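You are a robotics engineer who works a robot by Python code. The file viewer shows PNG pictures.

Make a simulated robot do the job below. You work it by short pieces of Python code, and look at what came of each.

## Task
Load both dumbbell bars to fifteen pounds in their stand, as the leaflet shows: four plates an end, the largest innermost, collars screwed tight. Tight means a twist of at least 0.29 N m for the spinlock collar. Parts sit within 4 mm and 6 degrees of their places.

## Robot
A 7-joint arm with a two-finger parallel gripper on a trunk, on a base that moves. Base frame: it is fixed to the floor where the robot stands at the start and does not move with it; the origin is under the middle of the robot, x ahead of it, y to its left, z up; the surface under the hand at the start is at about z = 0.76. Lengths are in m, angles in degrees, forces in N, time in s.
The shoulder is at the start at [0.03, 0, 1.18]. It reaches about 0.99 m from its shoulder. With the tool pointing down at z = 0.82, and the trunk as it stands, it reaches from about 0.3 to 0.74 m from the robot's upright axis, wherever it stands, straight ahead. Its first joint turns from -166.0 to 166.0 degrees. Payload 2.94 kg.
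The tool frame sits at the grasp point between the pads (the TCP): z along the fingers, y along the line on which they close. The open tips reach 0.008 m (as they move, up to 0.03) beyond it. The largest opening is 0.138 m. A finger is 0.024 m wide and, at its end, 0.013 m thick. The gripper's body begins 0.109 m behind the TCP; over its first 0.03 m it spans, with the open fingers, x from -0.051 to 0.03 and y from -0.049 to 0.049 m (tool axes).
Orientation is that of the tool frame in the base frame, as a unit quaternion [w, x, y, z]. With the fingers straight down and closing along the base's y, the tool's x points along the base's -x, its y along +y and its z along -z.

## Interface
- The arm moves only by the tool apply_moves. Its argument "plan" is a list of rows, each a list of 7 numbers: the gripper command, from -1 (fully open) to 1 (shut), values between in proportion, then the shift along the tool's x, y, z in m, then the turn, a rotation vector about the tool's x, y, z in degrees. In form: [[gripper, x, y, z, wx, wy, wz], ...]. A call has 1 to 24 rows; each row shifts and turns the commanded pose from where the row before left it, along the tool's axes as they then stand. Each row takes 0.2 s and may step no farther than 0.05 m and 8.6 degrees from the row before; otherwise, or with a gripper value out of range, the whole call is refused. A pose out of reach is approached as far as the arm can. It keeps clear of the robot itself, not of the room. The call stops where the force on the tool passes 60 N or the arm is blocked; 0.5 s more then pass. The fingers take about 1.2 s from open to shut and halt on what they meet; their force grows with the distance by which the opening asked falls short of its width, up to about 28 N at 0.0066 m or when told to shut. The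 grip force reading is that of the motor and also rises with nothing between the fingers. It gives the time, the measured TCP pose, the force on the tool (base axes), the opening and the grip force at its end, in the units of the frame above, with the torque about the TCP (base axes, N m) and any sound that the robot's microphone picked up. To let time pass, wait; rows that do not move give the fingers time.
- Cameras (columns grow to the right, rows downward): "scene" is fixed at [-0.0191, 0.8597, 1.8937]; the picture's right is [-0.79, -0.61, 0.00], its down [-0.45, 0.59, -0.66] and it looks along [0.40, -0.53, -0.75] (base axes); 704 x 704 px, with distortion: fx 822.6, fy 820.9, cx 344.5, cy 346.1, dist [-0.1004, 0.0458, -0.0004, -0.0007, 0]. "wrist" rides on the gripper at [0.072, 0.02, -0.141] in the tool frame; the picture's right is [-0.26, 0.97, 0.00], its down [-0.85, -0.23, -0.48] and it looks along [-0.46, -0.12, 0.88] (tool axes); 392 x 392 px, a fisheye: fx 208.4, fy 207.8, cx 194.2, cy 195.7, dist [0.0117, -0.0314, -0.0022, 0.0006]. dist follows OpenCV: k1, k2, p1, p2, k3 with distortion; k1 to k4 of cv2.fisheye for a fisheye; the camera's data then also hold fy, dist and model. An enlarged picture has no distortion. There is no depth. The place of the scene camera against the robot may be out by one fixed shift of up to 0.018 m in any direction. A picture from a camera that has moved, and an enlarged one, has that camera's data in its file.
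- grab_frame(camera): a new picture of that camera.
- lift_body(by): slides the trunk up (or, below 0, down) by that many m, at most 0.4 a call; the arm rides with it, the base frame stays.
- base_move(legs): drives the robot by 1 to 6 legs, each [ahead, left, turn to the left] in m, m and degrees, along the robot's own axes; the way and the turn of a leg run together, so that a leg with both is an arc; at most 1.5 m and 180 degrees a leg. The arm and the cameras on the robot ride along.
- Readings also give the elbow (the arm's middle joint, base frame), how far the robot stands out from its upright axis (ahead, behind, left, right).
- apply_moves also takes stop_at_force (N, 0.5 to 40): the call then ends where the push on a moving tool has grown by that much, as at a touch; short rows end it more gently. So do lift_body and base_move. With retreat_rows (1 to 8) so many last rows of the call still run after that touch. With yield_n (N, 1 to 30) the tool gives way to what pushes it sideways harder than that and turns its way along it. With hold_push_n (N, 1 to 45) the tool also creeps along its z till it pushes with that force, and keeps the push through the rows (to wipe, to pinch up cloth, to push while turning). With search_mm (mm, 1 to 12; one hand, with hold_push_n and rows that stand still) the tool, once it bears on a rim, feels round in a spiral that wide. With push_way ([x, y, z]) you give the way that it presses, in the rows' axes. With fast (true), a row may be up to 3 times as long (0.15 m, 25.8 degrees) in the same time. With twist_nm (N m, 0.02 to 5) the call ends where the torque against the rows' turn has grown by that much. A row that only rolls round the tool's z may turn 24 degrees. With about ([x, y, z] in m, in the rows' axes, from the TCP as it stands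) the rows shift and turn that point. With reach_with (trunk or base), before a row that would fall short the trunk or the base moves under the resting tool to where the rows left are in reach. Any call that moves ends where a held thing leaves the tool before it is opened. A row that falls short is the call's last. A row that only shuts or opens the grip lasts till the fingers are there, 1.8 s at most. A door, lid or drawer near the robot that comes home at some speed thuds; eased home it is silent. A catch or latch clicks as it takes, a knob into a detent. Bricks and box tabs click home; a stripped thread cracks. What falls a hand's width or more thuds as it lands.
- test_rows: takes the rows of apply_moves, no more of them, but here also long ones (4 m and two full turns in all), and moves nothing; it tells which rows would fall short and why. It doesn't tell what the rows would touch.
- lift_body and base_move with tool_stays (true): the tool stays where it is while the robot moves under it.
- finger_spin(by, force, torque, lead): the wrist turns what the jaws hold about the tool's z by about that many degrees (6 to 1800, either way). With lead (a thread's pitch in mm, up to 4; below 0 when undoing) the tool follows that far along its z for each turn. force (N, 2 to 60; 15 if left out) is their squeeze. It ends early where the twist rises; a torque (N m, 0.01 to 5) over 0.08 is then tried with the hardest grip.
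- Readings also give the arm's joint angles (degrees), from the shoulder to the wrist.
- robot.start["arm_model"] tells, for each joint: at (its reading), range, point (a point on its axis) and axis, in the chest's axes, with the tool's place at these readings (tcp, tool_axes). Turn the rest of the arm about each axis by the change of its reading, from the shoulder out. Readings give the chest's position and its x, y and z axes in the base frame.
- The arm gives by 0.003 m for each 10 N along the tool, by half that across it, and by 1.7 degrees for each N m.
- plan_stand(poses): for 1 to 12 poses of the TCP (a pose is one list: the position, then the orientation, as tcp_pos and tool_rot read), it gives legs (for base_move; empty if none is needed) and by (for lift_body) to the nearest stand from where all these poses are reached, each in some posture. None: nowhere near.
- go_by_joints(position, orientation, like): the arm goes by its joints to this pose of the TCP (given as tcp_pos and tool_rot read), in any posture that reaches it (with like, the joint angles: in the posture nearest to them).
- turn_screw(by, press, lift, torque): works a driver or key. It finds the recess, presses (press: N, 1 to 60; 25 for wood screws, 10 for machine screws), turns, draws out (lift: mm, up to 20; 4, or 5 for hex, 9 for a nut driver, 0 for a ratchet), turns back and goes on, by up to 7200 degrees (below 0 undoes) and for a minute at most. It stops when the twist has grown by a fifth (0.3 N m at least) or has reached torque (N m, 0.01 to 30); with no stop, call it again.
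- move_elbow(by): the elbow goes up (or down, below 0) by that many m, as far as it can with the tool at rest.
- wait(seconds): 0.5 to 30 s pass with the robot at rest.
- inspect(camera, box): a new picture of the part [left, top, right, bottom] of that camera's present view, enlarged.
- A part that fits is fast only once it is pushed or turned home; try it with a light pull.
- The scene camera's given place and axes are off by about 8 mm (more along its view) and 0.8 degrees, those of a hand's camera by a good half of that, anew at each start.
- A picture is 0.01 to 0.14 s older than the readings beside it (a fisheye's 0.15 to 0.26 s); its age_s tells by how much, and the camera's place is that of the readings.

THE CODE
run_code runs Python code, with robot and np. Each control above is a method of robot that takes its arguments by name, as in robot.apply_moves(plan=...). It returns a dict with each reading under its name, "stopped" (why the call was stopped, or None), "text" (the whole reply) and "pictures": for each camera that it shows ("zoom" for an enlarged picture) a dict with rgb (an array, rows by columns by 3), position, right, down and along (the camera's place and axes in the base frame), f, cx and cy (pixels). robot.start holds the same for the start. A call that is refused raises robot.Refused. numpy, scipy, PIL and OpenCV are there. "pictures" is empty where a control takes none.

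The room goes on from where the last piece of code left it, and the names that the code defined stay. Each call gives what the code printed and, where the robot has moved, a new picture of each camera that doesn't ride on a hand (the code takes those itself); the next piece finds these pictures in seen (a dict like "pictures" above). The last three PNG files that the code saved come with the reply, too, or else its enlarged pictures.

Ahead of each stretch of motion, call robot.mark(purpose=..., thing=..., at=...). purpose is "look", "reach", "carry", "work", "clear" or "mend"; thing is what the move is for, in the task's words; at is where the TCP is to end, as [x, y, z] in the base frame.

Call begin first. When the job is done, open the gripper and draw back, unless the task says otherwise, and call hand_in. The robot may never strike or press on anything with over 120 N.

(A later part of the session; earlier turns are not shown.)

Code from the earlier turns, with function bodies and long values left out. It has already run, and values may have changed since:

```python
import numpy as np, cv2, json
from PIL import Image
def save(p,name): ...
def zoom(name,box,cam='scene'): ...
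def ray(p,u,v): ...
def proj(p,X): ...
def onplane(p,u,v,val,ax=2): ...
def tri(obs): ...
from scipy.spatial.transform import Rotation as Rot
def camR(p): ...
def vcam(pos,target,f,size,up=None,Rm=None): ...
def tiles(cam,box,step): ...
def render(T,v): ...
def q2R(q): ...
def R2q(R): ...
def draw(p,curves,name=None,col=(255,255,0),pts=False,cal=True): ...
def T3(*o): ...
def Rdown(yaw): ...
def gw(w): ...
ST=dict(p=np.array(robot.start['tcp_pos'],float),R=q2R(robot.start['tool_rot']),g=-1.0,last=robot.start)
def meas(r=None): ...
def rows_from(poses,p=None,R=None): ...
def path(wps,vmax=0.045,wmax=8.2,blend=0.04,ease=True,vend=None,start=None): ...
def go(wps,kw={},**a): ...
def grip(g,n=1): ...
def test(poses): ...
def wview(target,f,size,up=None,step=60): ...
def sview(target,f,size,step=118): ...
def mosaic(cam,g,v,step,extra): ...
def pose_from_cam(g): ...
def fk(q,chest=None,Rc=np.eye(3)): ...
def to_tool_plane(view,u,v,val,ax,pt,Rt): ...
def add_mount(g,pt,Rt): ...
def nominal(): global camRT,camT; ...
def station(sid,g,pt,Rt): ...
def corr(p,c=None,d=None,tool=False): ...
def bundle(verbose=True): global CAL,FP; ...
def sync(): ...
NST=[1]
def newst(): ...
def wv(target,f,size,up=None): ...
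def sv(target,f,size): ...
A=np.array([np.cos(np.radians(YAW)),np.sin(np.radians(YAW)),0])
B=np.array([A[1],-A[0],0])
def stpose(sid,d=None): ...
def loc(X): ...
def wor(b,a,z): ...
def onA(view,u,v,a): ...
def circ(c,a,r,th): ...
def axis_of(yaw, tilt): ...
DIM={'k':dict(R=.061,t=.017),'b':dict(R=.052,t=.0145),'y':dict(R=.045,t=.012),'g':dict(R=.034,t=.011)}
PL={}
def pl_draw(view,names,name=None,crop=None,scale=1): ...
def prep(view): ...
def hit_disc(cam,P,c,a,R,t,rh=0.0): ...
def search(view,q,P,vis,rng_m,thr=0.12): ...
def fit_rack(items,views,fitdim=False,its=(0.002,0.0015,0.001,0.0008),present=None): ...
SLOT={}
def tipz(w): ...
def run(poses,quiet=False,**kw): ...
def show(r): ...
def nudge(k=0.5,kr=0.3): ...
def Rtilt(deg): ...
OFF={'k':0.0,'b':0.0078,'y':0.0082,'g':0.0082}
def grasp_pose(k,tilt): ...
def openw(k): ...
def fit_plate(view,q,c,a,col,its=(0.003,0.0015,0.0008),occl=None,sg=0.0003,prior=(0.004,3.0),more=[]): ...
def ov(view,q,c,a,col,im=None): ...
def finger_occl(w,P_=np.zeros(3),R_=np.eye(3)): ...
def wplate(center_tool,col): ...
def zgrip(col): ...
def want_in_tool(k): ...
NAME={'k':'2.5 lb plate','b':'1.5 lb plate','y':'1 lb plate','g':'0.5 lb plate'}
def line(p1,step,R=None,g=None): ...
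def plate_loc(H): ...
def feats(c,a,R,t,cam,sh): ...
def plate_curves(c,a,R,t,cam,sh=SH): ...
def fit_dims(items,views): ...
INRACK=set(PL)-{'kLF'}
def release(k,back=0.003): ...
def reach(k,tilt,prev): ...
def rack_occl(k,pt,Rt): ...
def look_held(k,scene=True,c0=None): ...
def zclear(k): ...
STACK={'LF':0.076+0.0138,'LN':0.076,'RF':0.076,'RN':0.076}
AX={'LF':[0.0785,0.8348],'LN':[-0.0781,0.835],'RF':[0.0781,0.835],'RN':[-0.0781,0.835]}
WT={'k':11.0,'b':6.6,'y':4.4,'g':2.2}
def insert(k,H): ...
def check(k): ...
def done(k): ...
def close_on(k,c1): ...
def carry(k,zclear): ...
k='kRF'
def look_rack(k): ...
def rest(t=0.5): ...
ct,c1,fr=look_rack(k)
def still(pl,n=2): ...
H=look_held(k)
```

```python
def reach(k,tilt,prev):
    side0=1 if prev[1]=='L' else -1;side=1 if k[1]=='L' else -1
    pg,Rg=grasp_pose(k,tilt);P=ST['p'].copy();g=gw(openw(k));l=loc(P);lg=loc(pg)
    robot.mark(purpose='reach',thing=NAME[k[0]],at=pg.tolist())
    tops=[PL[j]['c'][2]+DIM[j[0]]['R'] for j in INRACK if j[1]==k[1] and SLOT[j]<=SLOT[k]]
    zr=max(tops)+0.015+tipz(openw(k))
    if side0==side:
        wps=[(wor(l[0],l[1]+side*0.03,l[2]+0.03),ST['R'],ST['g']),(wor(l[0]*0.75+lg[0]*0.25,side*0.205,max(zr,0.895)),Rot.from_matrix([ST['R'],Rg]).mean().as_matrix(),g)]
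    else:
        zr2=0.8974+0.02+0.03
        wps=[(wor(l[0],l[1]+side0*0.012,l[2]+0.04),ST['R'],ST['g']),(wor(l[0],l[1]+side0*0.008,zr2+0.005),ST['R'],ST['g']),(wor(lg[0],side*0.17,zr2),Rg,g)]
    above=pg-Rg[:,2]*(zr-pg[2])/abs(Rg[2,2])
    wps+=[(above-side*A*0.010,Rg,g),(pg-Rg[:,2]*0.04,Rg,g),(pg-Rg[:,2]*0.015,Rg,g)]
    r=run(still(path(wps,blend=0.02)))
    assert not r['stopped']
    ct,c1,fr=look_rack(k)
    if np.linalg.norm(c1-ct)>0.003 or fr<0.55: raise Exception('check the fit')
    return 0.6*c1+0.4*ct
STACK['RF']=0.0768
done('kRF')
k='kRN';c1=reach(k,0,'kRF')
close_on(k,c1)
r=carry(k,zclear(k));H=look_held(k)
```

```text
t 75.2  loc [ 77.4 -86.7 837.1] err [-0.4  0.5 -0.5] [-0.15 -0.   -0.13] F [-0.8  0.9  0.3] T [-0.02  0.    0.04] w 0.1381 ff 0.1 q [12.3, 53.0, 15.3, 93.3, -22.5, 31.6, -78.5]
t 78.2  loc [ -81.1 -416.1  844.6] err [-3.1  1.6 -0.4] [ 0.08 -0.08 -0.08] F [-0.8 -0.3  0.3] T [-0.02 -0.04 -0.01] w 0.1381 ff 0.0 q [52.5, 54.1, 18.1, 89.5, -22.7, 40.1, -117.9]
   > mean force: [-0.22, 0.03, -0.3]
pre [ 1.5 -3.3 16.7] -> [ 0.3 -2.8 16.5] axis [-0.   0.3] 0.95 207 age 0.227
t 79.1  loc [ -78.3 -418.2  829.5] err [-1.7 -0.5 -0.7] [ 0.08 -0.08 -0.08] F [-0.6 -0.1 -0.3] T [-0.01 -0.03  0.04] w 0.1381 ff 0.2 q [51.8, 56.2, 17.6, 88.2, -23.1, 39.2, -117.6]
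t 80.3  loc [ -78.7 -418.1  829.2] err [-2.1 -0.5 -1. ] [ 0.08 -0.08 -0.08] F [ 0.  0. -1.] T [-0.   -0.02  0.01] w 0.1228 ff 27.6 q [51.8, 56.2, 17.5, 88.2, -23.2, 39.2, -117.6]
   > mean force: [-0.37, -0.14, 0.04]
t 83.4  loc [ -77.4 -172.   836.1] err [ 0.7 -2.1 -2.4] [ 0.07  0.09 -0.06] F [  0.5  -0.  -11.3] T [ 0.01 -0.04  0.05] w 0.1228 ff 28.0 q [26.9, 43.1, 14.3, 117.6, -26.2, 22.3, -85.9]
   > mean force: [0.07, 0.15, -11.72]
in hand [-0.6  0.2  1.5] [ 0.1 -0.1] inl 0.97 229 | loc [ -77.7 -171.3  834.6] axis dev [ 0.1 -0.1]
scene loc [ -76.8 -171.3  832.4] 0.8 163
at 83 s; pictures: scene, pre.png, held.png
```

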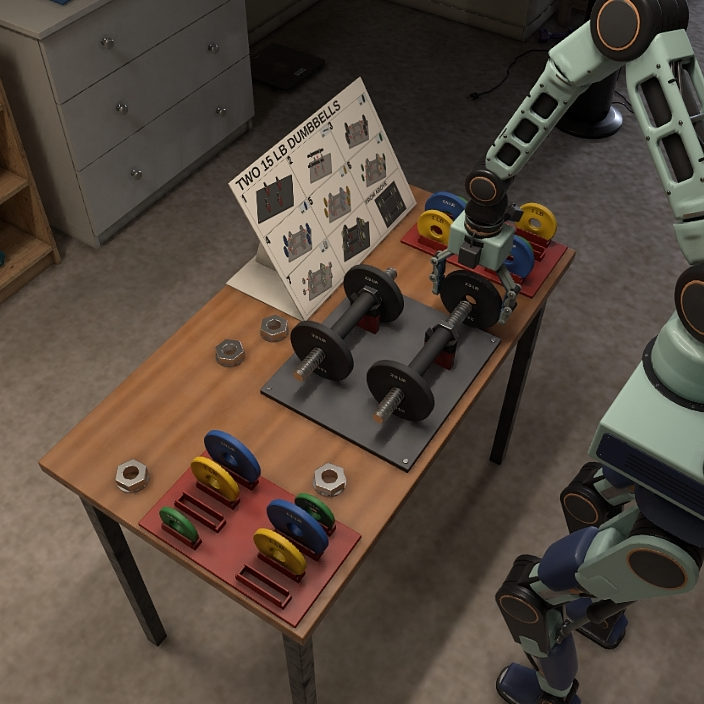

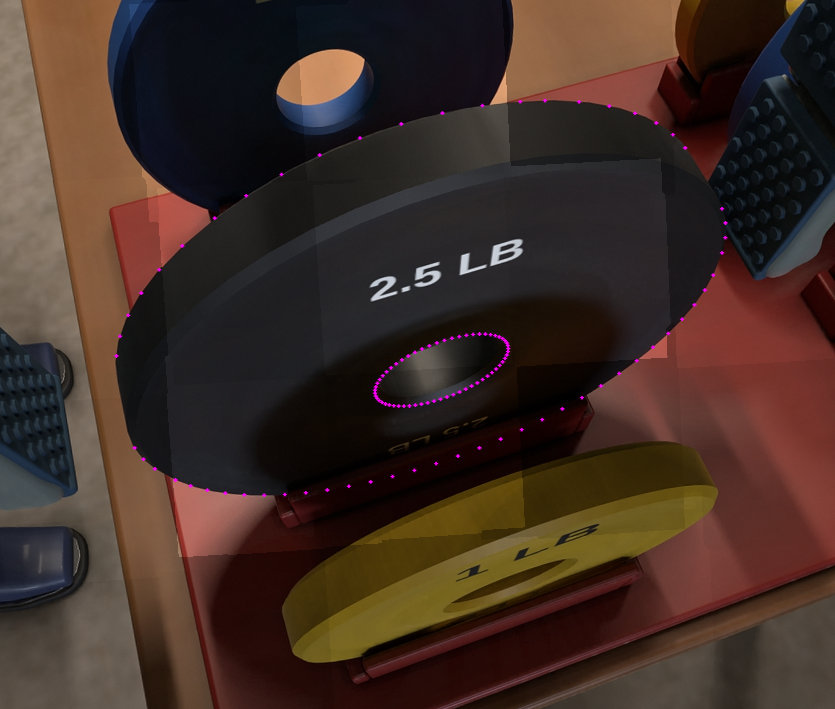

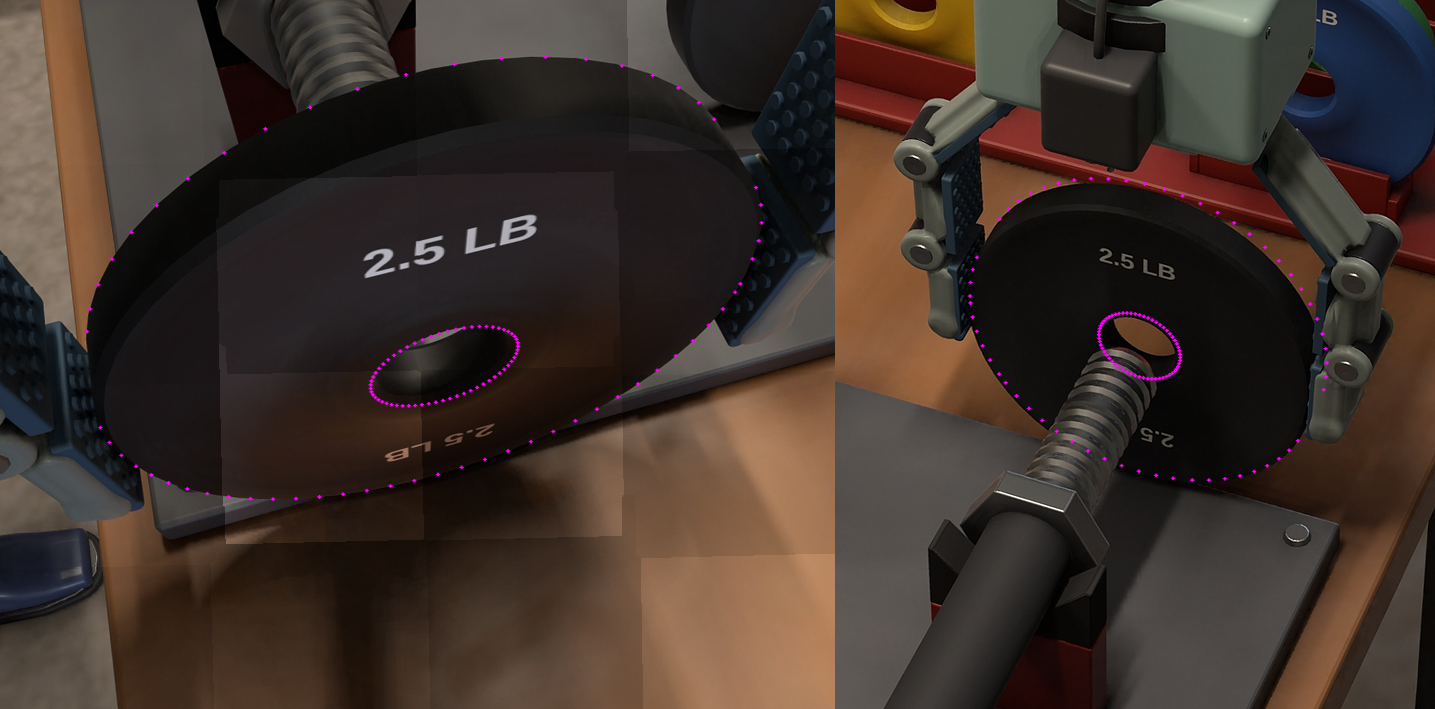

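```python
H['cw']=H['cw']+0.3*(H['cs']-H['cw'])
gp=insert(k,H);newst();_=check(k)
```

```text
gap 12.4 corr [-0.4  0.1]
t 85.2  loc [ -78.  -138.2  836.7] err [ 0.5 -0.3 -1.9] [-0.02  0.02 -0.06] F [  1.4   0.1 -11.1] T [-0.01 -0.02  0.02] w 0.1228 ff 28.2 q [22.0, 42.3, 13.5, 119.4, -25.9, 21.0, -81.6]
  plate [ -78.2 -137.6  835.2]
t 86.8 STOP loc [ -78.6 -122.8  837.2] err [-0.1 -0.  -1.4] [ 0.07  0.09 -0.06] F [  1.1   0.7 -12.2] T [-0.03 -0.02  0.  ] w 0.1228 ff 27.9 q [19.8, 41.7, 13.3, 120.4, -25.7, 20.5, -79.6]
   > stopped in row 5: the force on the tool changed by as much as was asked; the commanded pose now lies on the row's line, as far along as the tool got
  plate [ -78.8 -122.2  835.7] gap to the stack 39.3
at 87 s; pictures: scene, chk.png
```

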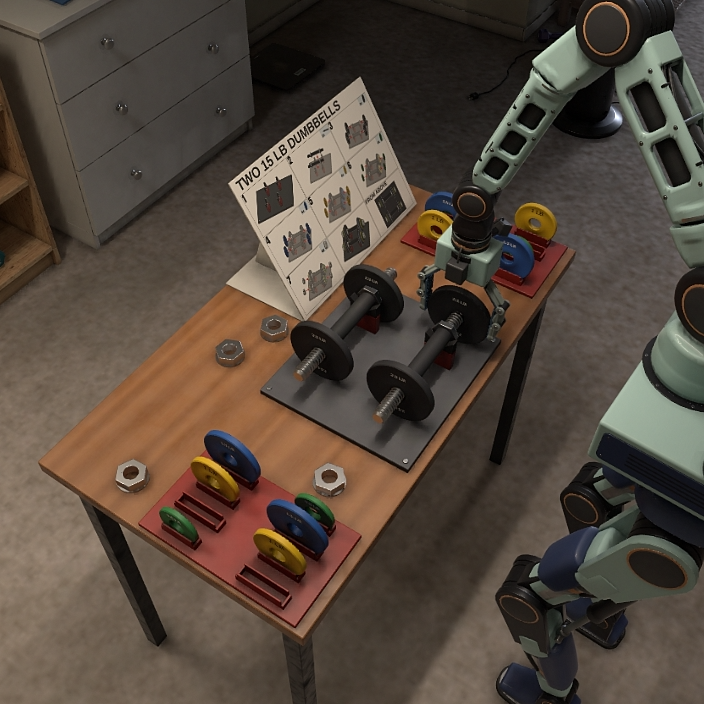

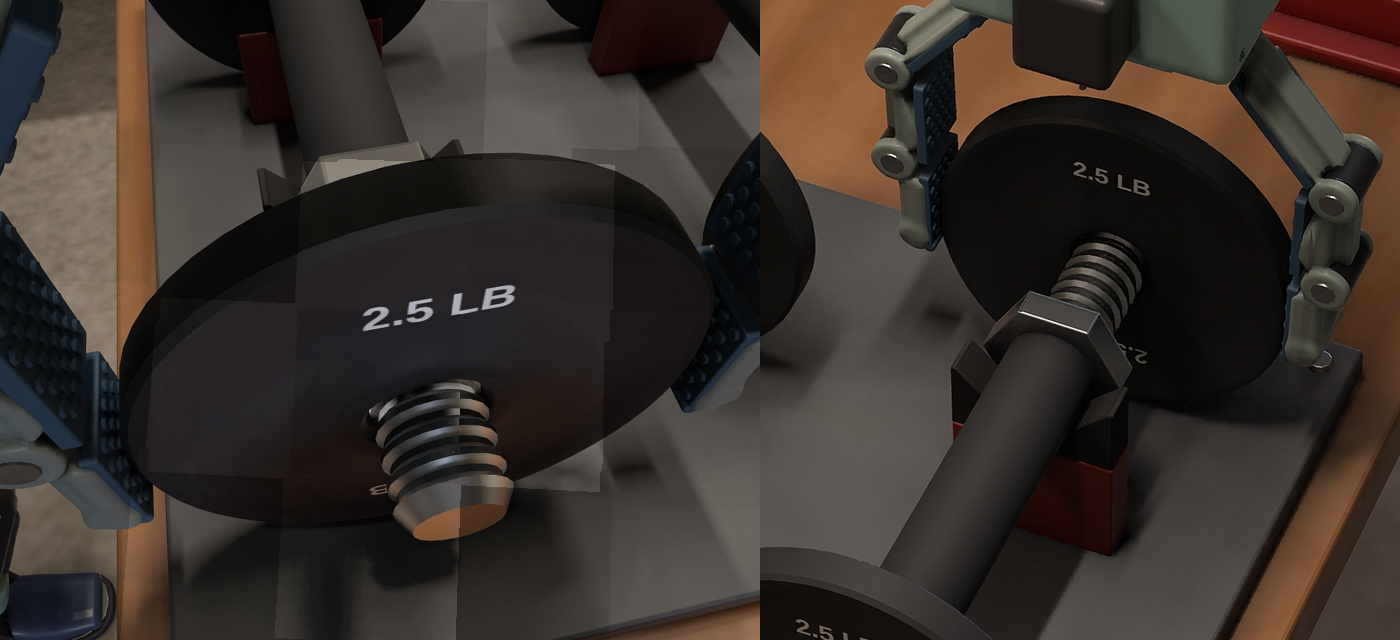

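```python
def slide_home(k,H,first=None):
    side=1 if k[1]=='L' else -1;e=k[1:];t=DIM[k[0]]['t'];dirn=-side*A
    for trial in range(3):
        r=ST['last'];l=plate_loc(H)
        F=np.array(r['contact_force'])+[0,0,WT[k[0]]];Fl=F-A*(F@A);m=np.linalg.norm(Fl)
        d=0.6*((AX[e][0]-l[0])*B+np.array([0,0,AX[e][1]-l[2]]))
        if m>1.2: d=0.5*d+Fl/m*min(0.0012,0.0003*m)
        rem=side*(l[1]+(ST['p']-meas()[0])@A)-t/2-STACK[e]
        p0_=ST['p']+d;s=list(np.linspace(0,rem-0.003,max(2,int(np.ceil((rem-0.003)/0.005))+1))[1:])+[rem-0.001,rem+0.001,rem+0.0025,rem+0.004]
        r=run([(p0_+dirn*x,ST['R'],1) for x in s],stop_at_force=7);l=plate_loc(H);gap=side*l[1]-t/2-STACK[e]
        print('  plate',np.round(l*1000,1),'gap to the stack',round(gap*1000,1))
        if gap<0.003: return gap
    raise Exception('not home')
def insert(k,H):
    side=1 if k[1]=='L' else -1;e=k[1:];t=DIM[k[0]]['t'];dirn=-side*A
    pm=meas()[0];l=loc(H['cw']);err=pm-ST['p']
    d=(AX[e][0]-l[0])*B+np.array([0,0,AX[e][1]-l[2]])
    lat=err-A*(err@A);d=d+0.4*lat
    gap=side*l[1]-t/2-0.152
    print('gap',round(gap*1000,1),'corr',np.round([d@B*1000,d[2]*1000],1))
    p1=ST['p']+d+dirn*0.002
    n=int(np.ceil((gap+0.010)/0.005))
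    pl=[(p1,ST['R'],1)]+[(p1+dirn*0.005*i,ST['R'],1) for i in range(1,n+1)]
    r=run(pl,stop_at_force=8);l=plate_loc(H);print('  plate',np.round(l*1000,1))
    if r['stopped']: raise Exception('stopped at the tip')
    return slide_home(k,H)
gp=slide_home(k,H);newst();_=check(k)
```

```text
t 89.9 STOP loc [-77.5 -84.6 838.1] err [ 0.5 -0.   0. ] [0.07 0.09 0.02] F [ -1.1  -0.8 -13.3] T [-0.06  0.02  0.03] w 0.1228 ff 27.8 q [13.9, 41.3, 12.6, 121.4, -25.1, 19.7, -74.6]
   > stopped in row 12: the force on the tool changed by as much as was asked; the commanded pose now lies on the row's line, as far along as the tool got
  plate [-77.7 -84.  836.6] gap to the stack 1.1
at 90 s; pictures: scene, chk.png
```

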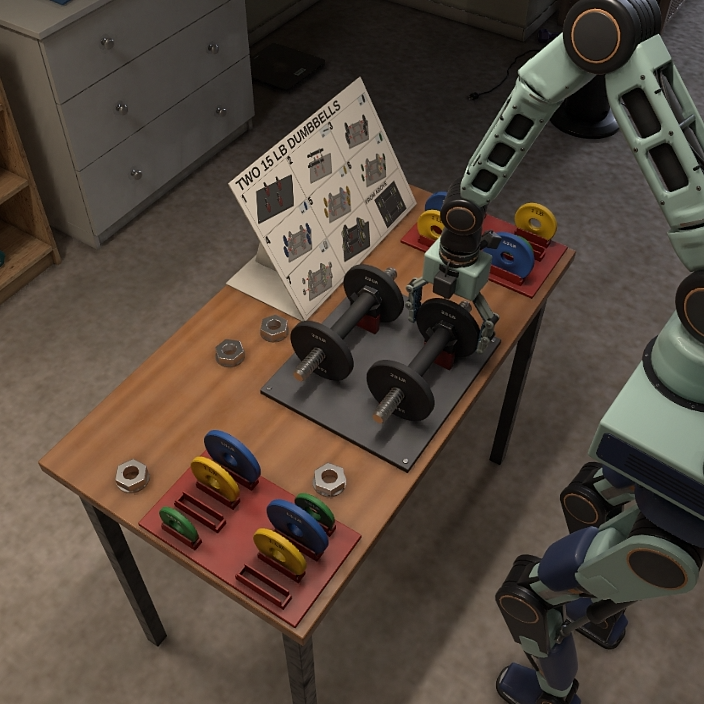

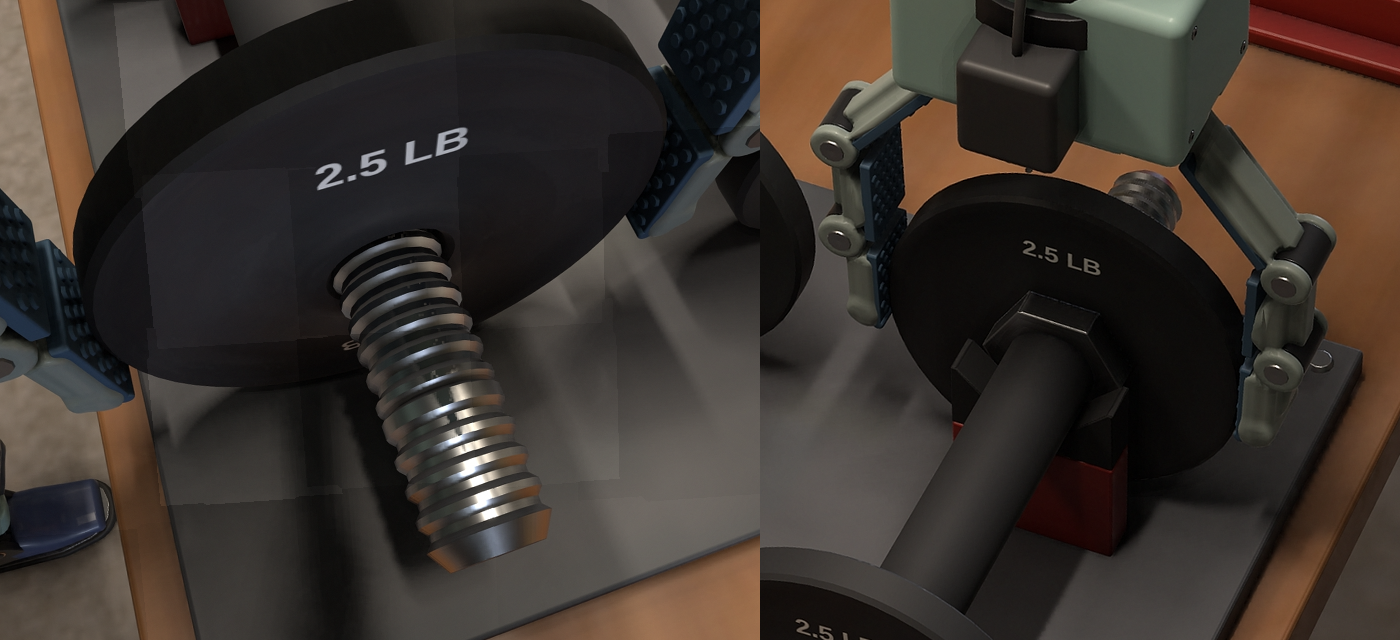

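```python
OFF.update(b=0.0068,y=0.0072,g=0.0075)
STACK['RN']=0.0765
done('kRN')
k='bRN';c1=reach(k,0,'kRN')
close_on(k,c1)
r=carry(k,zclear(k));H=look_held(k)
```

```text
t 90.7  loc [-77.7 -85.7 838.9] err [ 0.4 -0.1  0.8] [ 0.06 -0.07  0.02] F [-1.1  0.2  0.1] T [-0.01  0.    0.02] w 0.1378 ff 0.2 q [13.9, 41.3, 12.7, 121.3, -25.1, 19.8, -74.6]
t 93.0  loc [ -77.  -333.   842.8] err [1.  3.3 0.1] [-0.01 -0.16  0.  ] F [ 0.9 -0.4  0.2] T [ 0.04 -0.   -0.01] w 0.124 ff 0.1 q [46.4, 49.2, 17.9, 101.9, -25.2, 32.8, -107.0]
   > mean force: [0.3, -0.36, -0.62]
pre [-3.6  0.8 23.4] -> [-3.6  0.7 22.5] axis [-0.1  0.1] 0.96 206 age 0.202
t 93.9  loc [ -76.3 -335.1  827.9] err [ 2.   2.7 -0.5] [-0.01 -0.16  0.  ] F [-0.3  0.8 -0.5] T [-0.   -0.02 -0.03] w 0.124 ff 0.1 q [46.0, 50.9, 17.2, 101.1, -25.7, 31.7, -106.8]
t 95.1  loc [ -76.8 -334.9  828.3] err [ 1.5  3.  -0.1] [-0.17 -0.16  0.08] F [-0.  -0.2 -0.4] T [ 0.03 -0.   -0.01] w 0.1051 ff 27.8 q [46.0, 50.9, 17.2, 101.1, -25.8, 31.8, -106.7]
   > mean force: [-0.1, -0.03, 0.16]
t 97.3  loc [ -79.5 -175.   844.2] err [-1.4  0.6 -0.7] [ 0.12  0.11 -0.09] F [-0.5 -0.3 -6.3] T [-0.02  0.02  0.  ] w 0.1051 ff 28.0 q [28.1, 41.9, 15.3, 117.6, -25.9, 23.7, -86.6]
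   > mean force: [0.11, 0.02, -6.91]
in hand [-5.6  0.1  9.3] [ 0.1 -0.6] inl 0.97 231 | loc [ -79.3 -169.2  835. ] axis dev [ 0.2 -0.6]
scene loc [ -77.5 -169.2  835. ] 0.84 195
at 97 s; pictures: scene, pre.png, held.png
```

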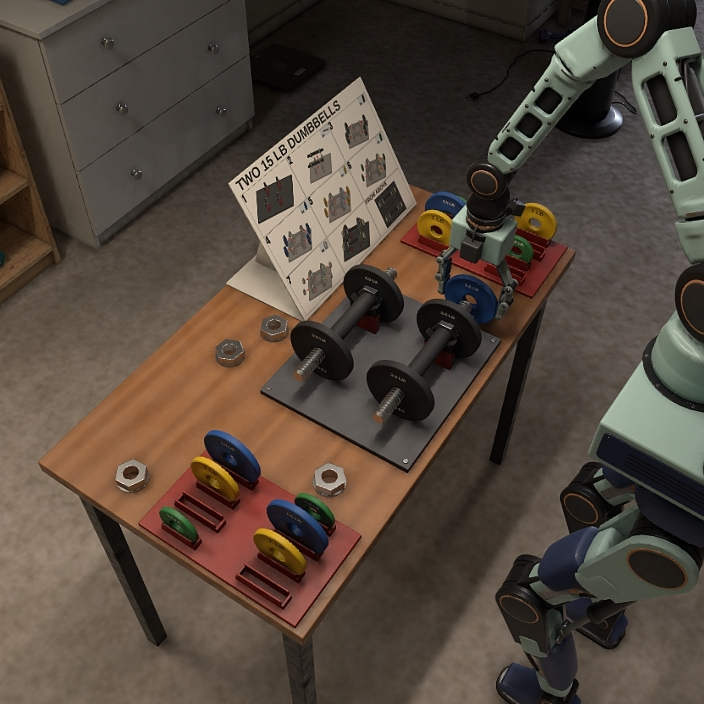

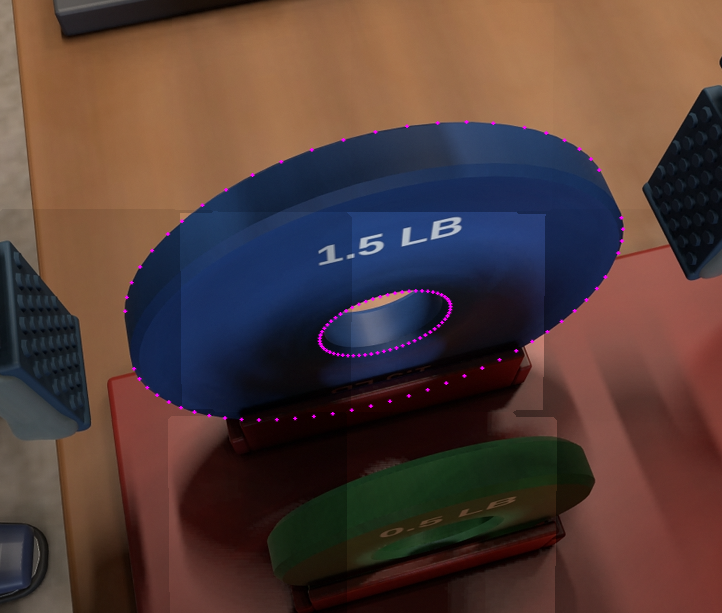

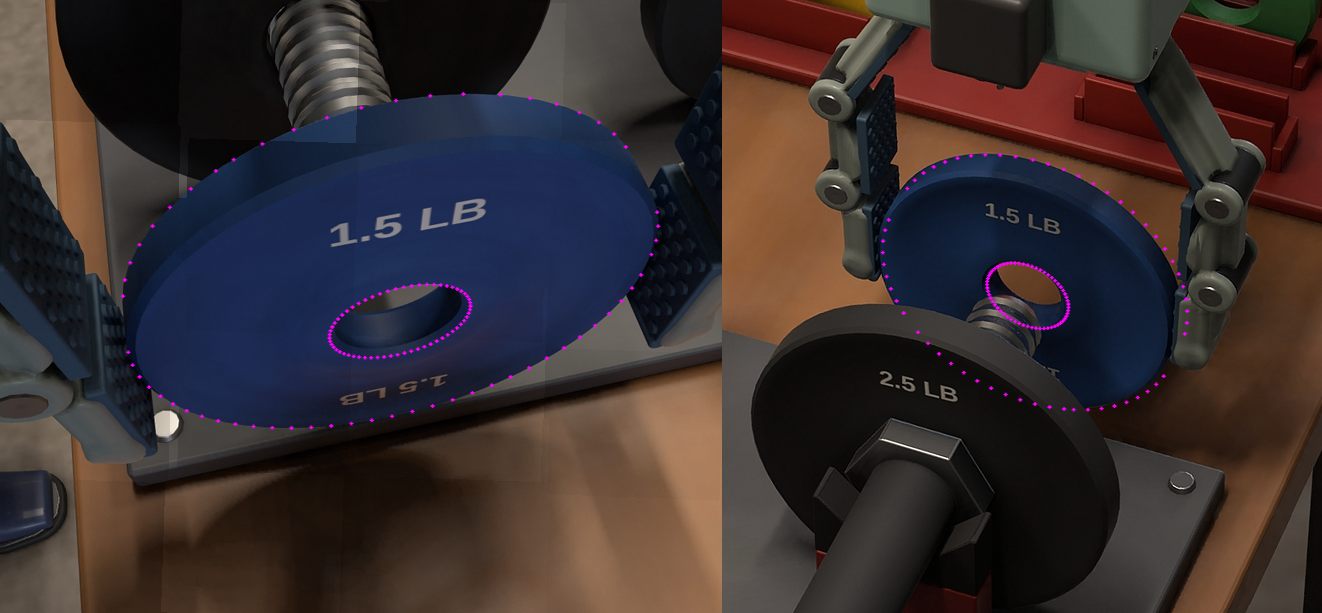

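```python
def blend_scene(H):
    d=H['cs']-H['cw']
    if np.linalg.norm(d)<0.003: H['cw']=H['cw']+0.4*d
blend_scene(H)
gp=insert(k,H);newst();_=check(k)
```

```text
gap 11.5 corr [-0.1 -0.3]
t 98.9  loc [ -78.2 -147.5  843.4] err [-0.1  1.  -1.3] [ 0.04  0.19 -0.09] F [-0.6 -0.4 -7.3] T [ 0.02 -0.   -0.02] w 0.1051 ff 28.2 q [24.1, 41.3, 14.5, 119.3, -25.8, 22.3, -83.0]
  plate [ -78.3 -141.8  834.1]
t 102.1 STOP loc [ -79.7 -103.   844.2] err [-1.7  0.  -0.9] [ 0.04  0.19 -0.09] F [-0.1 -1.  -6.8] T [-0.04 -0.02  0.01] w 0.1051 ff 28.2 q [17.4, 40.5, 13.7, 121.2, -25.3, 21.2, -77.0]
   > stopped in row 13: the force on the tool changed by as much as was asked; the commanded pose now lies on the row's line, as far along as the tool got
  plate [-79.8 -97.3 834.9] gap to the stack 1.3
at 102 s; pictures: scene, chk.png
```

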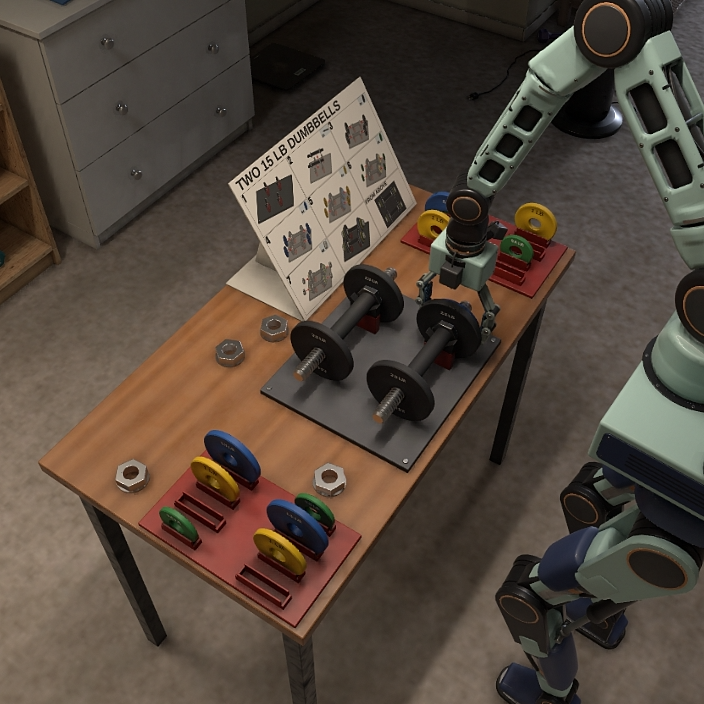

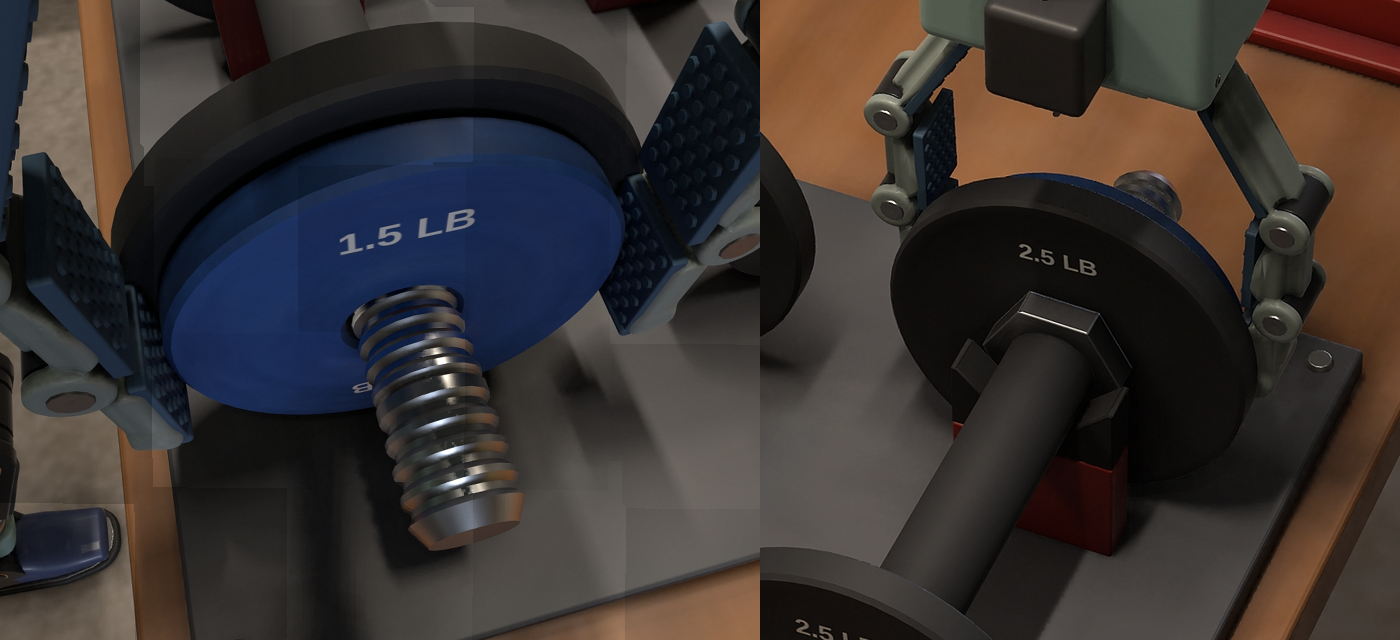

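```python
def close_on(k,c1):
    err=meas()[0]-ST['p']
    d=ST['R']@(c1-want_in_tool(k))+0.3*err
    go([(ST['p']+d,ST['R'],ST['g'])],vmax=0.012)
    r=grip(1.0)
    assert abs(r['grip_width']-2*DIM[k[0]]['R'])<0.005,'grip'
    INRACK.discard(k)
def cycle(k_,prev,tilt=0):
    global k,H
    k=k_
    done(prev)
    c1=reach(k,tilt,prev)
    close_on(k,c1)
    r=carry(k,zclear(k));assert not r['stopped']
    H=look_held(k)
    l=loc(H['cw']);e=k[1:]
    assert H['fr']>0.6 and abs(l[0]-AX[e][0])<0.005 and abs(l[2]-AX[e][1])<0.005 and np.abs(np.degrees(H['a'][1:])).max()<2.5,'look at the hold'
    blend_scene(H)
    gp=insert(k,H);newst();check(k)
OFF.update(b=0.0072,y=0.0074,g=0.0076)
cycle('bRF','bRN')
```

```text
t 103.0  loc [ -78.3 -102.7  846.3] err [-0.2  1.3  1.2] [ 0.04  0.19 -0.02] F [0.4 0.4 0.6] T [0.03 0.02 0.04] w 0.1235 ff 0.1 q [17.5, 40.4, 13.9, 121.1, -25.3, 21.3, -77.1]
t 105.6  loc [  78.3 -380.5  842.1] err [ 0.1  0.3 -0.6] [ 0.09  0.24 -0.08] F [-0.5 -0.2 -0.5] T [-0.03  0.04  0.01] w 0.1235 ff 0.0 q [37.0, 69.3, 20.0, 56.6, -22.4, 57.5, -111.2]
   > mean force: [0.51, 0.47, -0.58]
pre [-6.9  0.1 23. ] -> [-7.7  0.4 23.6] axis [-0.   0.4] 0.98 202 age 0.224
t 106.7  loc [  77.1 -379.9  826. ] err [-0.8  0.7 -1.6] [-0.07  0.25  0.  ] F [-0.2  0.7  0. ] T [-0.01  0.   -0.01] w 0.1235 ff 0.0 q [36.9, 70.7, 19.7, 56.6, -22.6, 56.1, -111.1]
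t 107.8  loc [  77.5 -379.8  826.3] err [-0.4  0.7 -1.3] [-0.07  0.25 -0.08] F [ 0.3 -0.7 -0.1] T [ 0.02 -0.03 -0.02] w 0.1049 ff 28.1 q [36.9, 70.7, 19.7, 56.5, -22.6, 56.2, -111.1]
   > mean force: [0.36, 0.13, -0.04]
t 110.5  loc [  79.  -176.3  842.1] err [ 0.9 -0.3 -2.8] [ 0.02  0.11 -0.06] F [ 0.2  0.8 -6.7] T [-0.02 -0.02  0.01] w 0.1049 ff 28.1 q [22.2, 57.2, 18.5, 83.1, -22.9, 43.6, -88.9]
   > mean force: [-0.11, 0.06, -6.75]
in hand [-7.   0.   7.3] [ 0.  -0.1] inl 0.95 232 | loc [  78.9 -169.3  835. ] axis dev [ 0.1 -0.2]
scene loc [  79.4 -169.3  835.5] 0.82 204
gap 11.6 corr [-0.6 -1.4]
t 112.3  loc [  77.5 -147.4  841.5] err [ 0.1  1.5 -2.1] [ 0.02  0.11 -0.06] F [-1.2  0.3 -6.3] T [-0.04 -0.03  0.03] w 0.1049 ff 27.7 q [19.5, 56.3, 18.3, 85.1, -22.9, 42.5, -85.8]
  plate [  77.5 -140.4  834.2]
t 115.7 STOP loc [  76.9 -103.3  841.9] err [-0.4  0.  -2. ] [-0.14  0.12  0.02] F [ 0.6 -1.6 -6.5] T [-0.11  0.04  0.  ] w 0.1049 ff 27.7 q [14.9, 55.4, 17.9, 87.0, -22.9, 41.4, -81.0]
   > stopped in row 13: the force on the tool changed by as much as was asked; the commanded pose now lies on the row's line, as far along as the tool got
  plate [ 76.8 -96.4 834.6] gap to the stack 0.0
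at 116 s; pictures: scene, pre.png, held.png, chk.png
```

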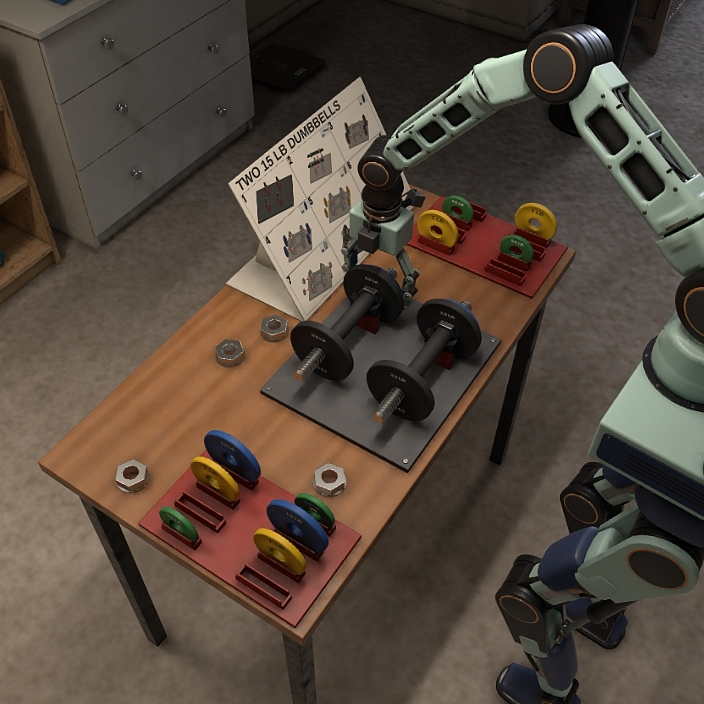

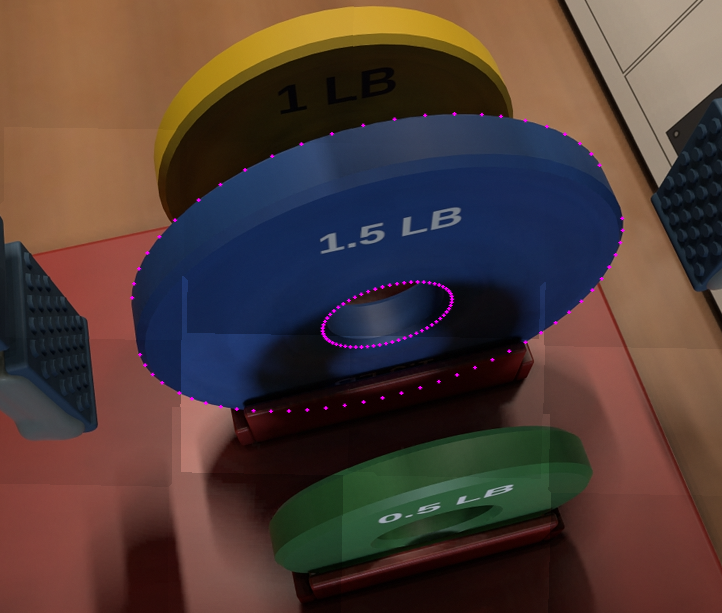

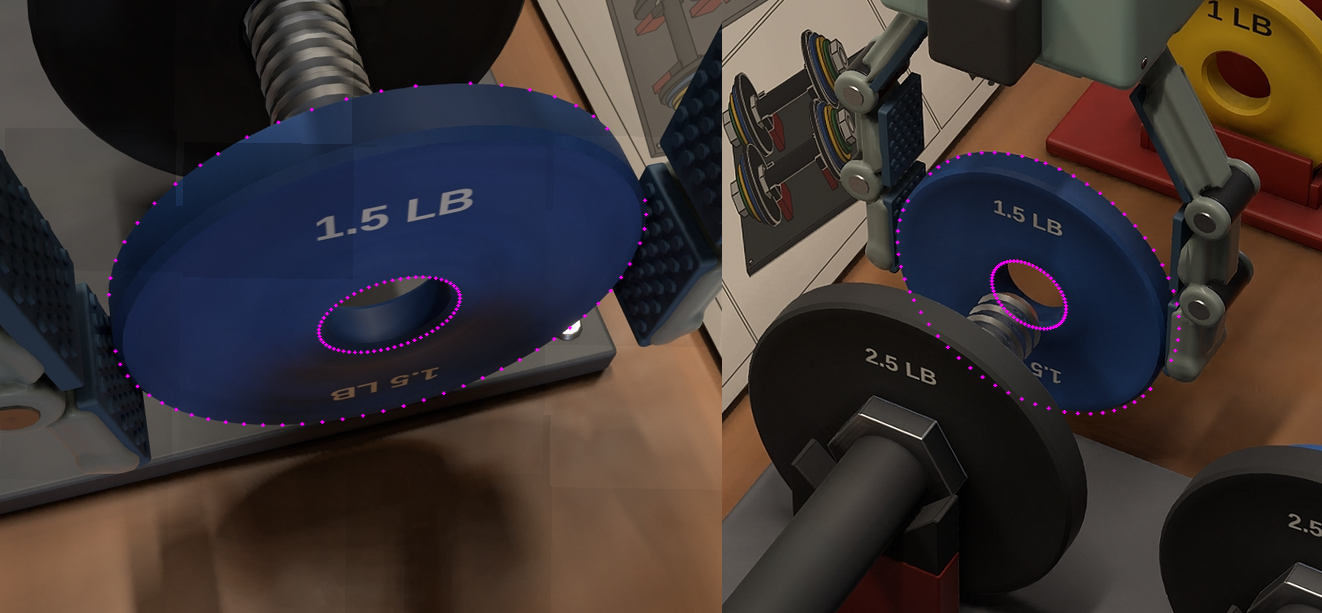

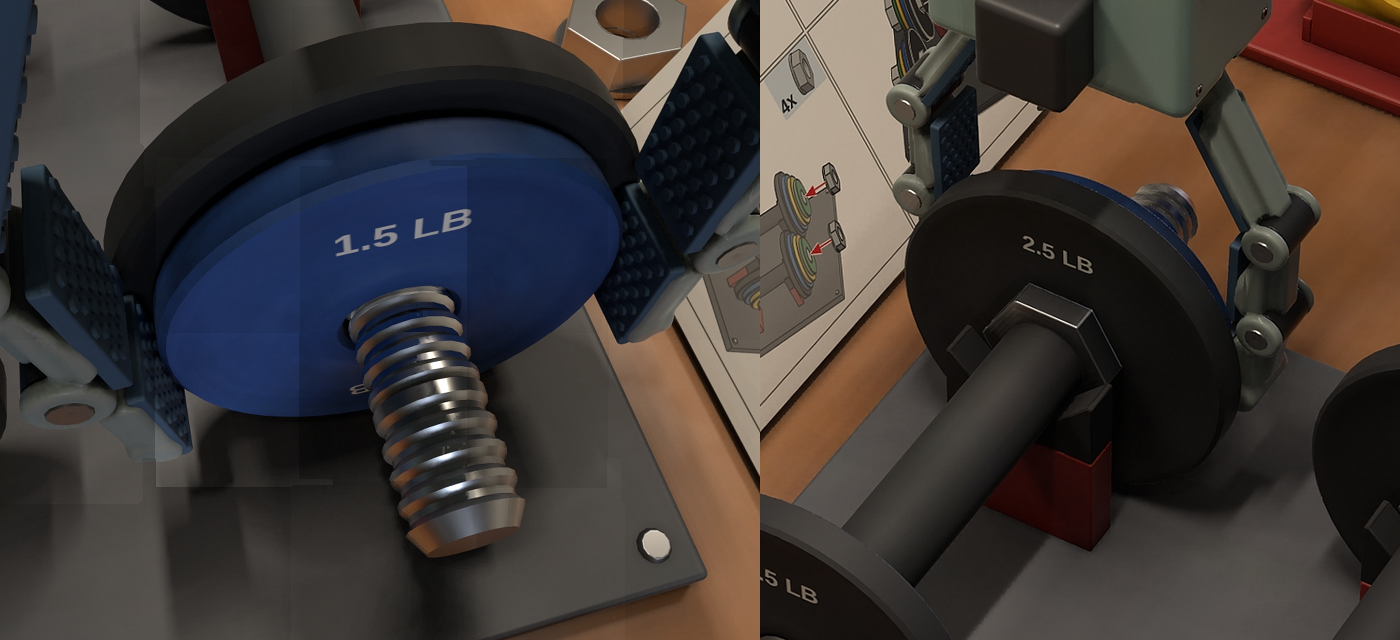

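```python
cycle('bLF','bRF')
```

```text
t 116.7  loc [  77.9 -104.   843.4] err [ 0.6  0.3 -0.5] [-0.14  0.12  0.02] F [0.3 1.  0.1] T [-0.02  0.02  0.02] w 0.1245 ff 0.0 q [15.0, 55.4, 18.0, 86.9, -22.8, 41.5, -81.1]
t 120.3  loc [ 73.2 337.7 843.8] err [-5.   1.   1.1] [-0.16  0.01 -0.08] F [ 0.2  0.6 -0.2] T [-0.04  0.    0.  ] w 0.1245 ff 0.0 q [-30.1, 71.4, 19.4, 51.7, -21.5, 59.8, -46.3]
   > mean force: [0.26, -0.06, -0.1]
pre [ 8.1 -5.  24.7] -> [ 9.4 -3.8 23.1] axis [ 0.1 -0.1] 0.95 208 age 0.199
t 121.2  loc [ 79.7 336.4 827.2] err [-1.3  1.1 -0.6] [ 0.    0.   -0.08] F [0.6 0.5 0.3] T [ 0.01 -0.02 -0.02] w 0.1245 ff 0.1 q [-30.2, 73.9, 19.2, 49.1, -21.6, 59.7, -47.0]
t 122.4  loc [ 79.4 336.3 827. ] err [-1.6  1.  -0.8] [-0.08  0.08 -0.08] F [ 0.6  1.2 -0.2] T [-0.03  0.06  0.01] w 0.1047 ff 27.8 q [-30.1, 73.9, 19.2, 49.2, -21.6, 59.7, -47.0]
   > mean force: [-0.32, 0.15, 0.05]
t 124.3  loc [ 79.2 175.9 842.7] err [ 0.7 -0.1 -2.2] [ 0.02 -0.02  0.1 ] F [-0.1 -0.5 -7.1] T [ 0.06 -0.    0.01] w 0.1047 ff 28.1 q [-13.6, 59.6, 18.5, 77.4, -22.2, 46.5, -55.1]
   > mean force: [-0.4, -0.17, -6.56]
in hand [7.8 0.1 7.5] [0.1 0.5] inl 0.95 234 | loc [ 79.  168.1 835.2] axis dev [0.1 0.5]
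scene loc [ 79.2 168.1 834.9] 0.92 178
gap 10.4 corr [-0.3 -1.2]
t 126.0  loc [ 77.4 148.7 842.7] err [-0.8 -0.3 -1.1] [-0.06  0.07  0.1 ] F [-2.3 -0.1 -6.1] T [0.03 0.07 0.01] w 0.1047 ff 27.6 q [-10.8, 58.6, 18.5, 79.8, -22.4, 45.2, -57.0]
  plate [ 77.3 140.8 835.2]
t 128.8  loc [ 78.  101.7 842.8] err [ 0.2  2.3 -1. ] [ 0.02 -0.02  0.1 ] F [-0.4  3.3 -8.2] T [ 0.04 -0.03 -0.05] w 0.1047 ff 27.8 q [-5.9, 56.9, 18.4, 83.8, -22.8, 43.0, -60.7]
  plate [ 78.   93.8 835.3] gap to the stack -1.7
at 129 s; pictures: scene, pre.png, held.png, chk.png
```

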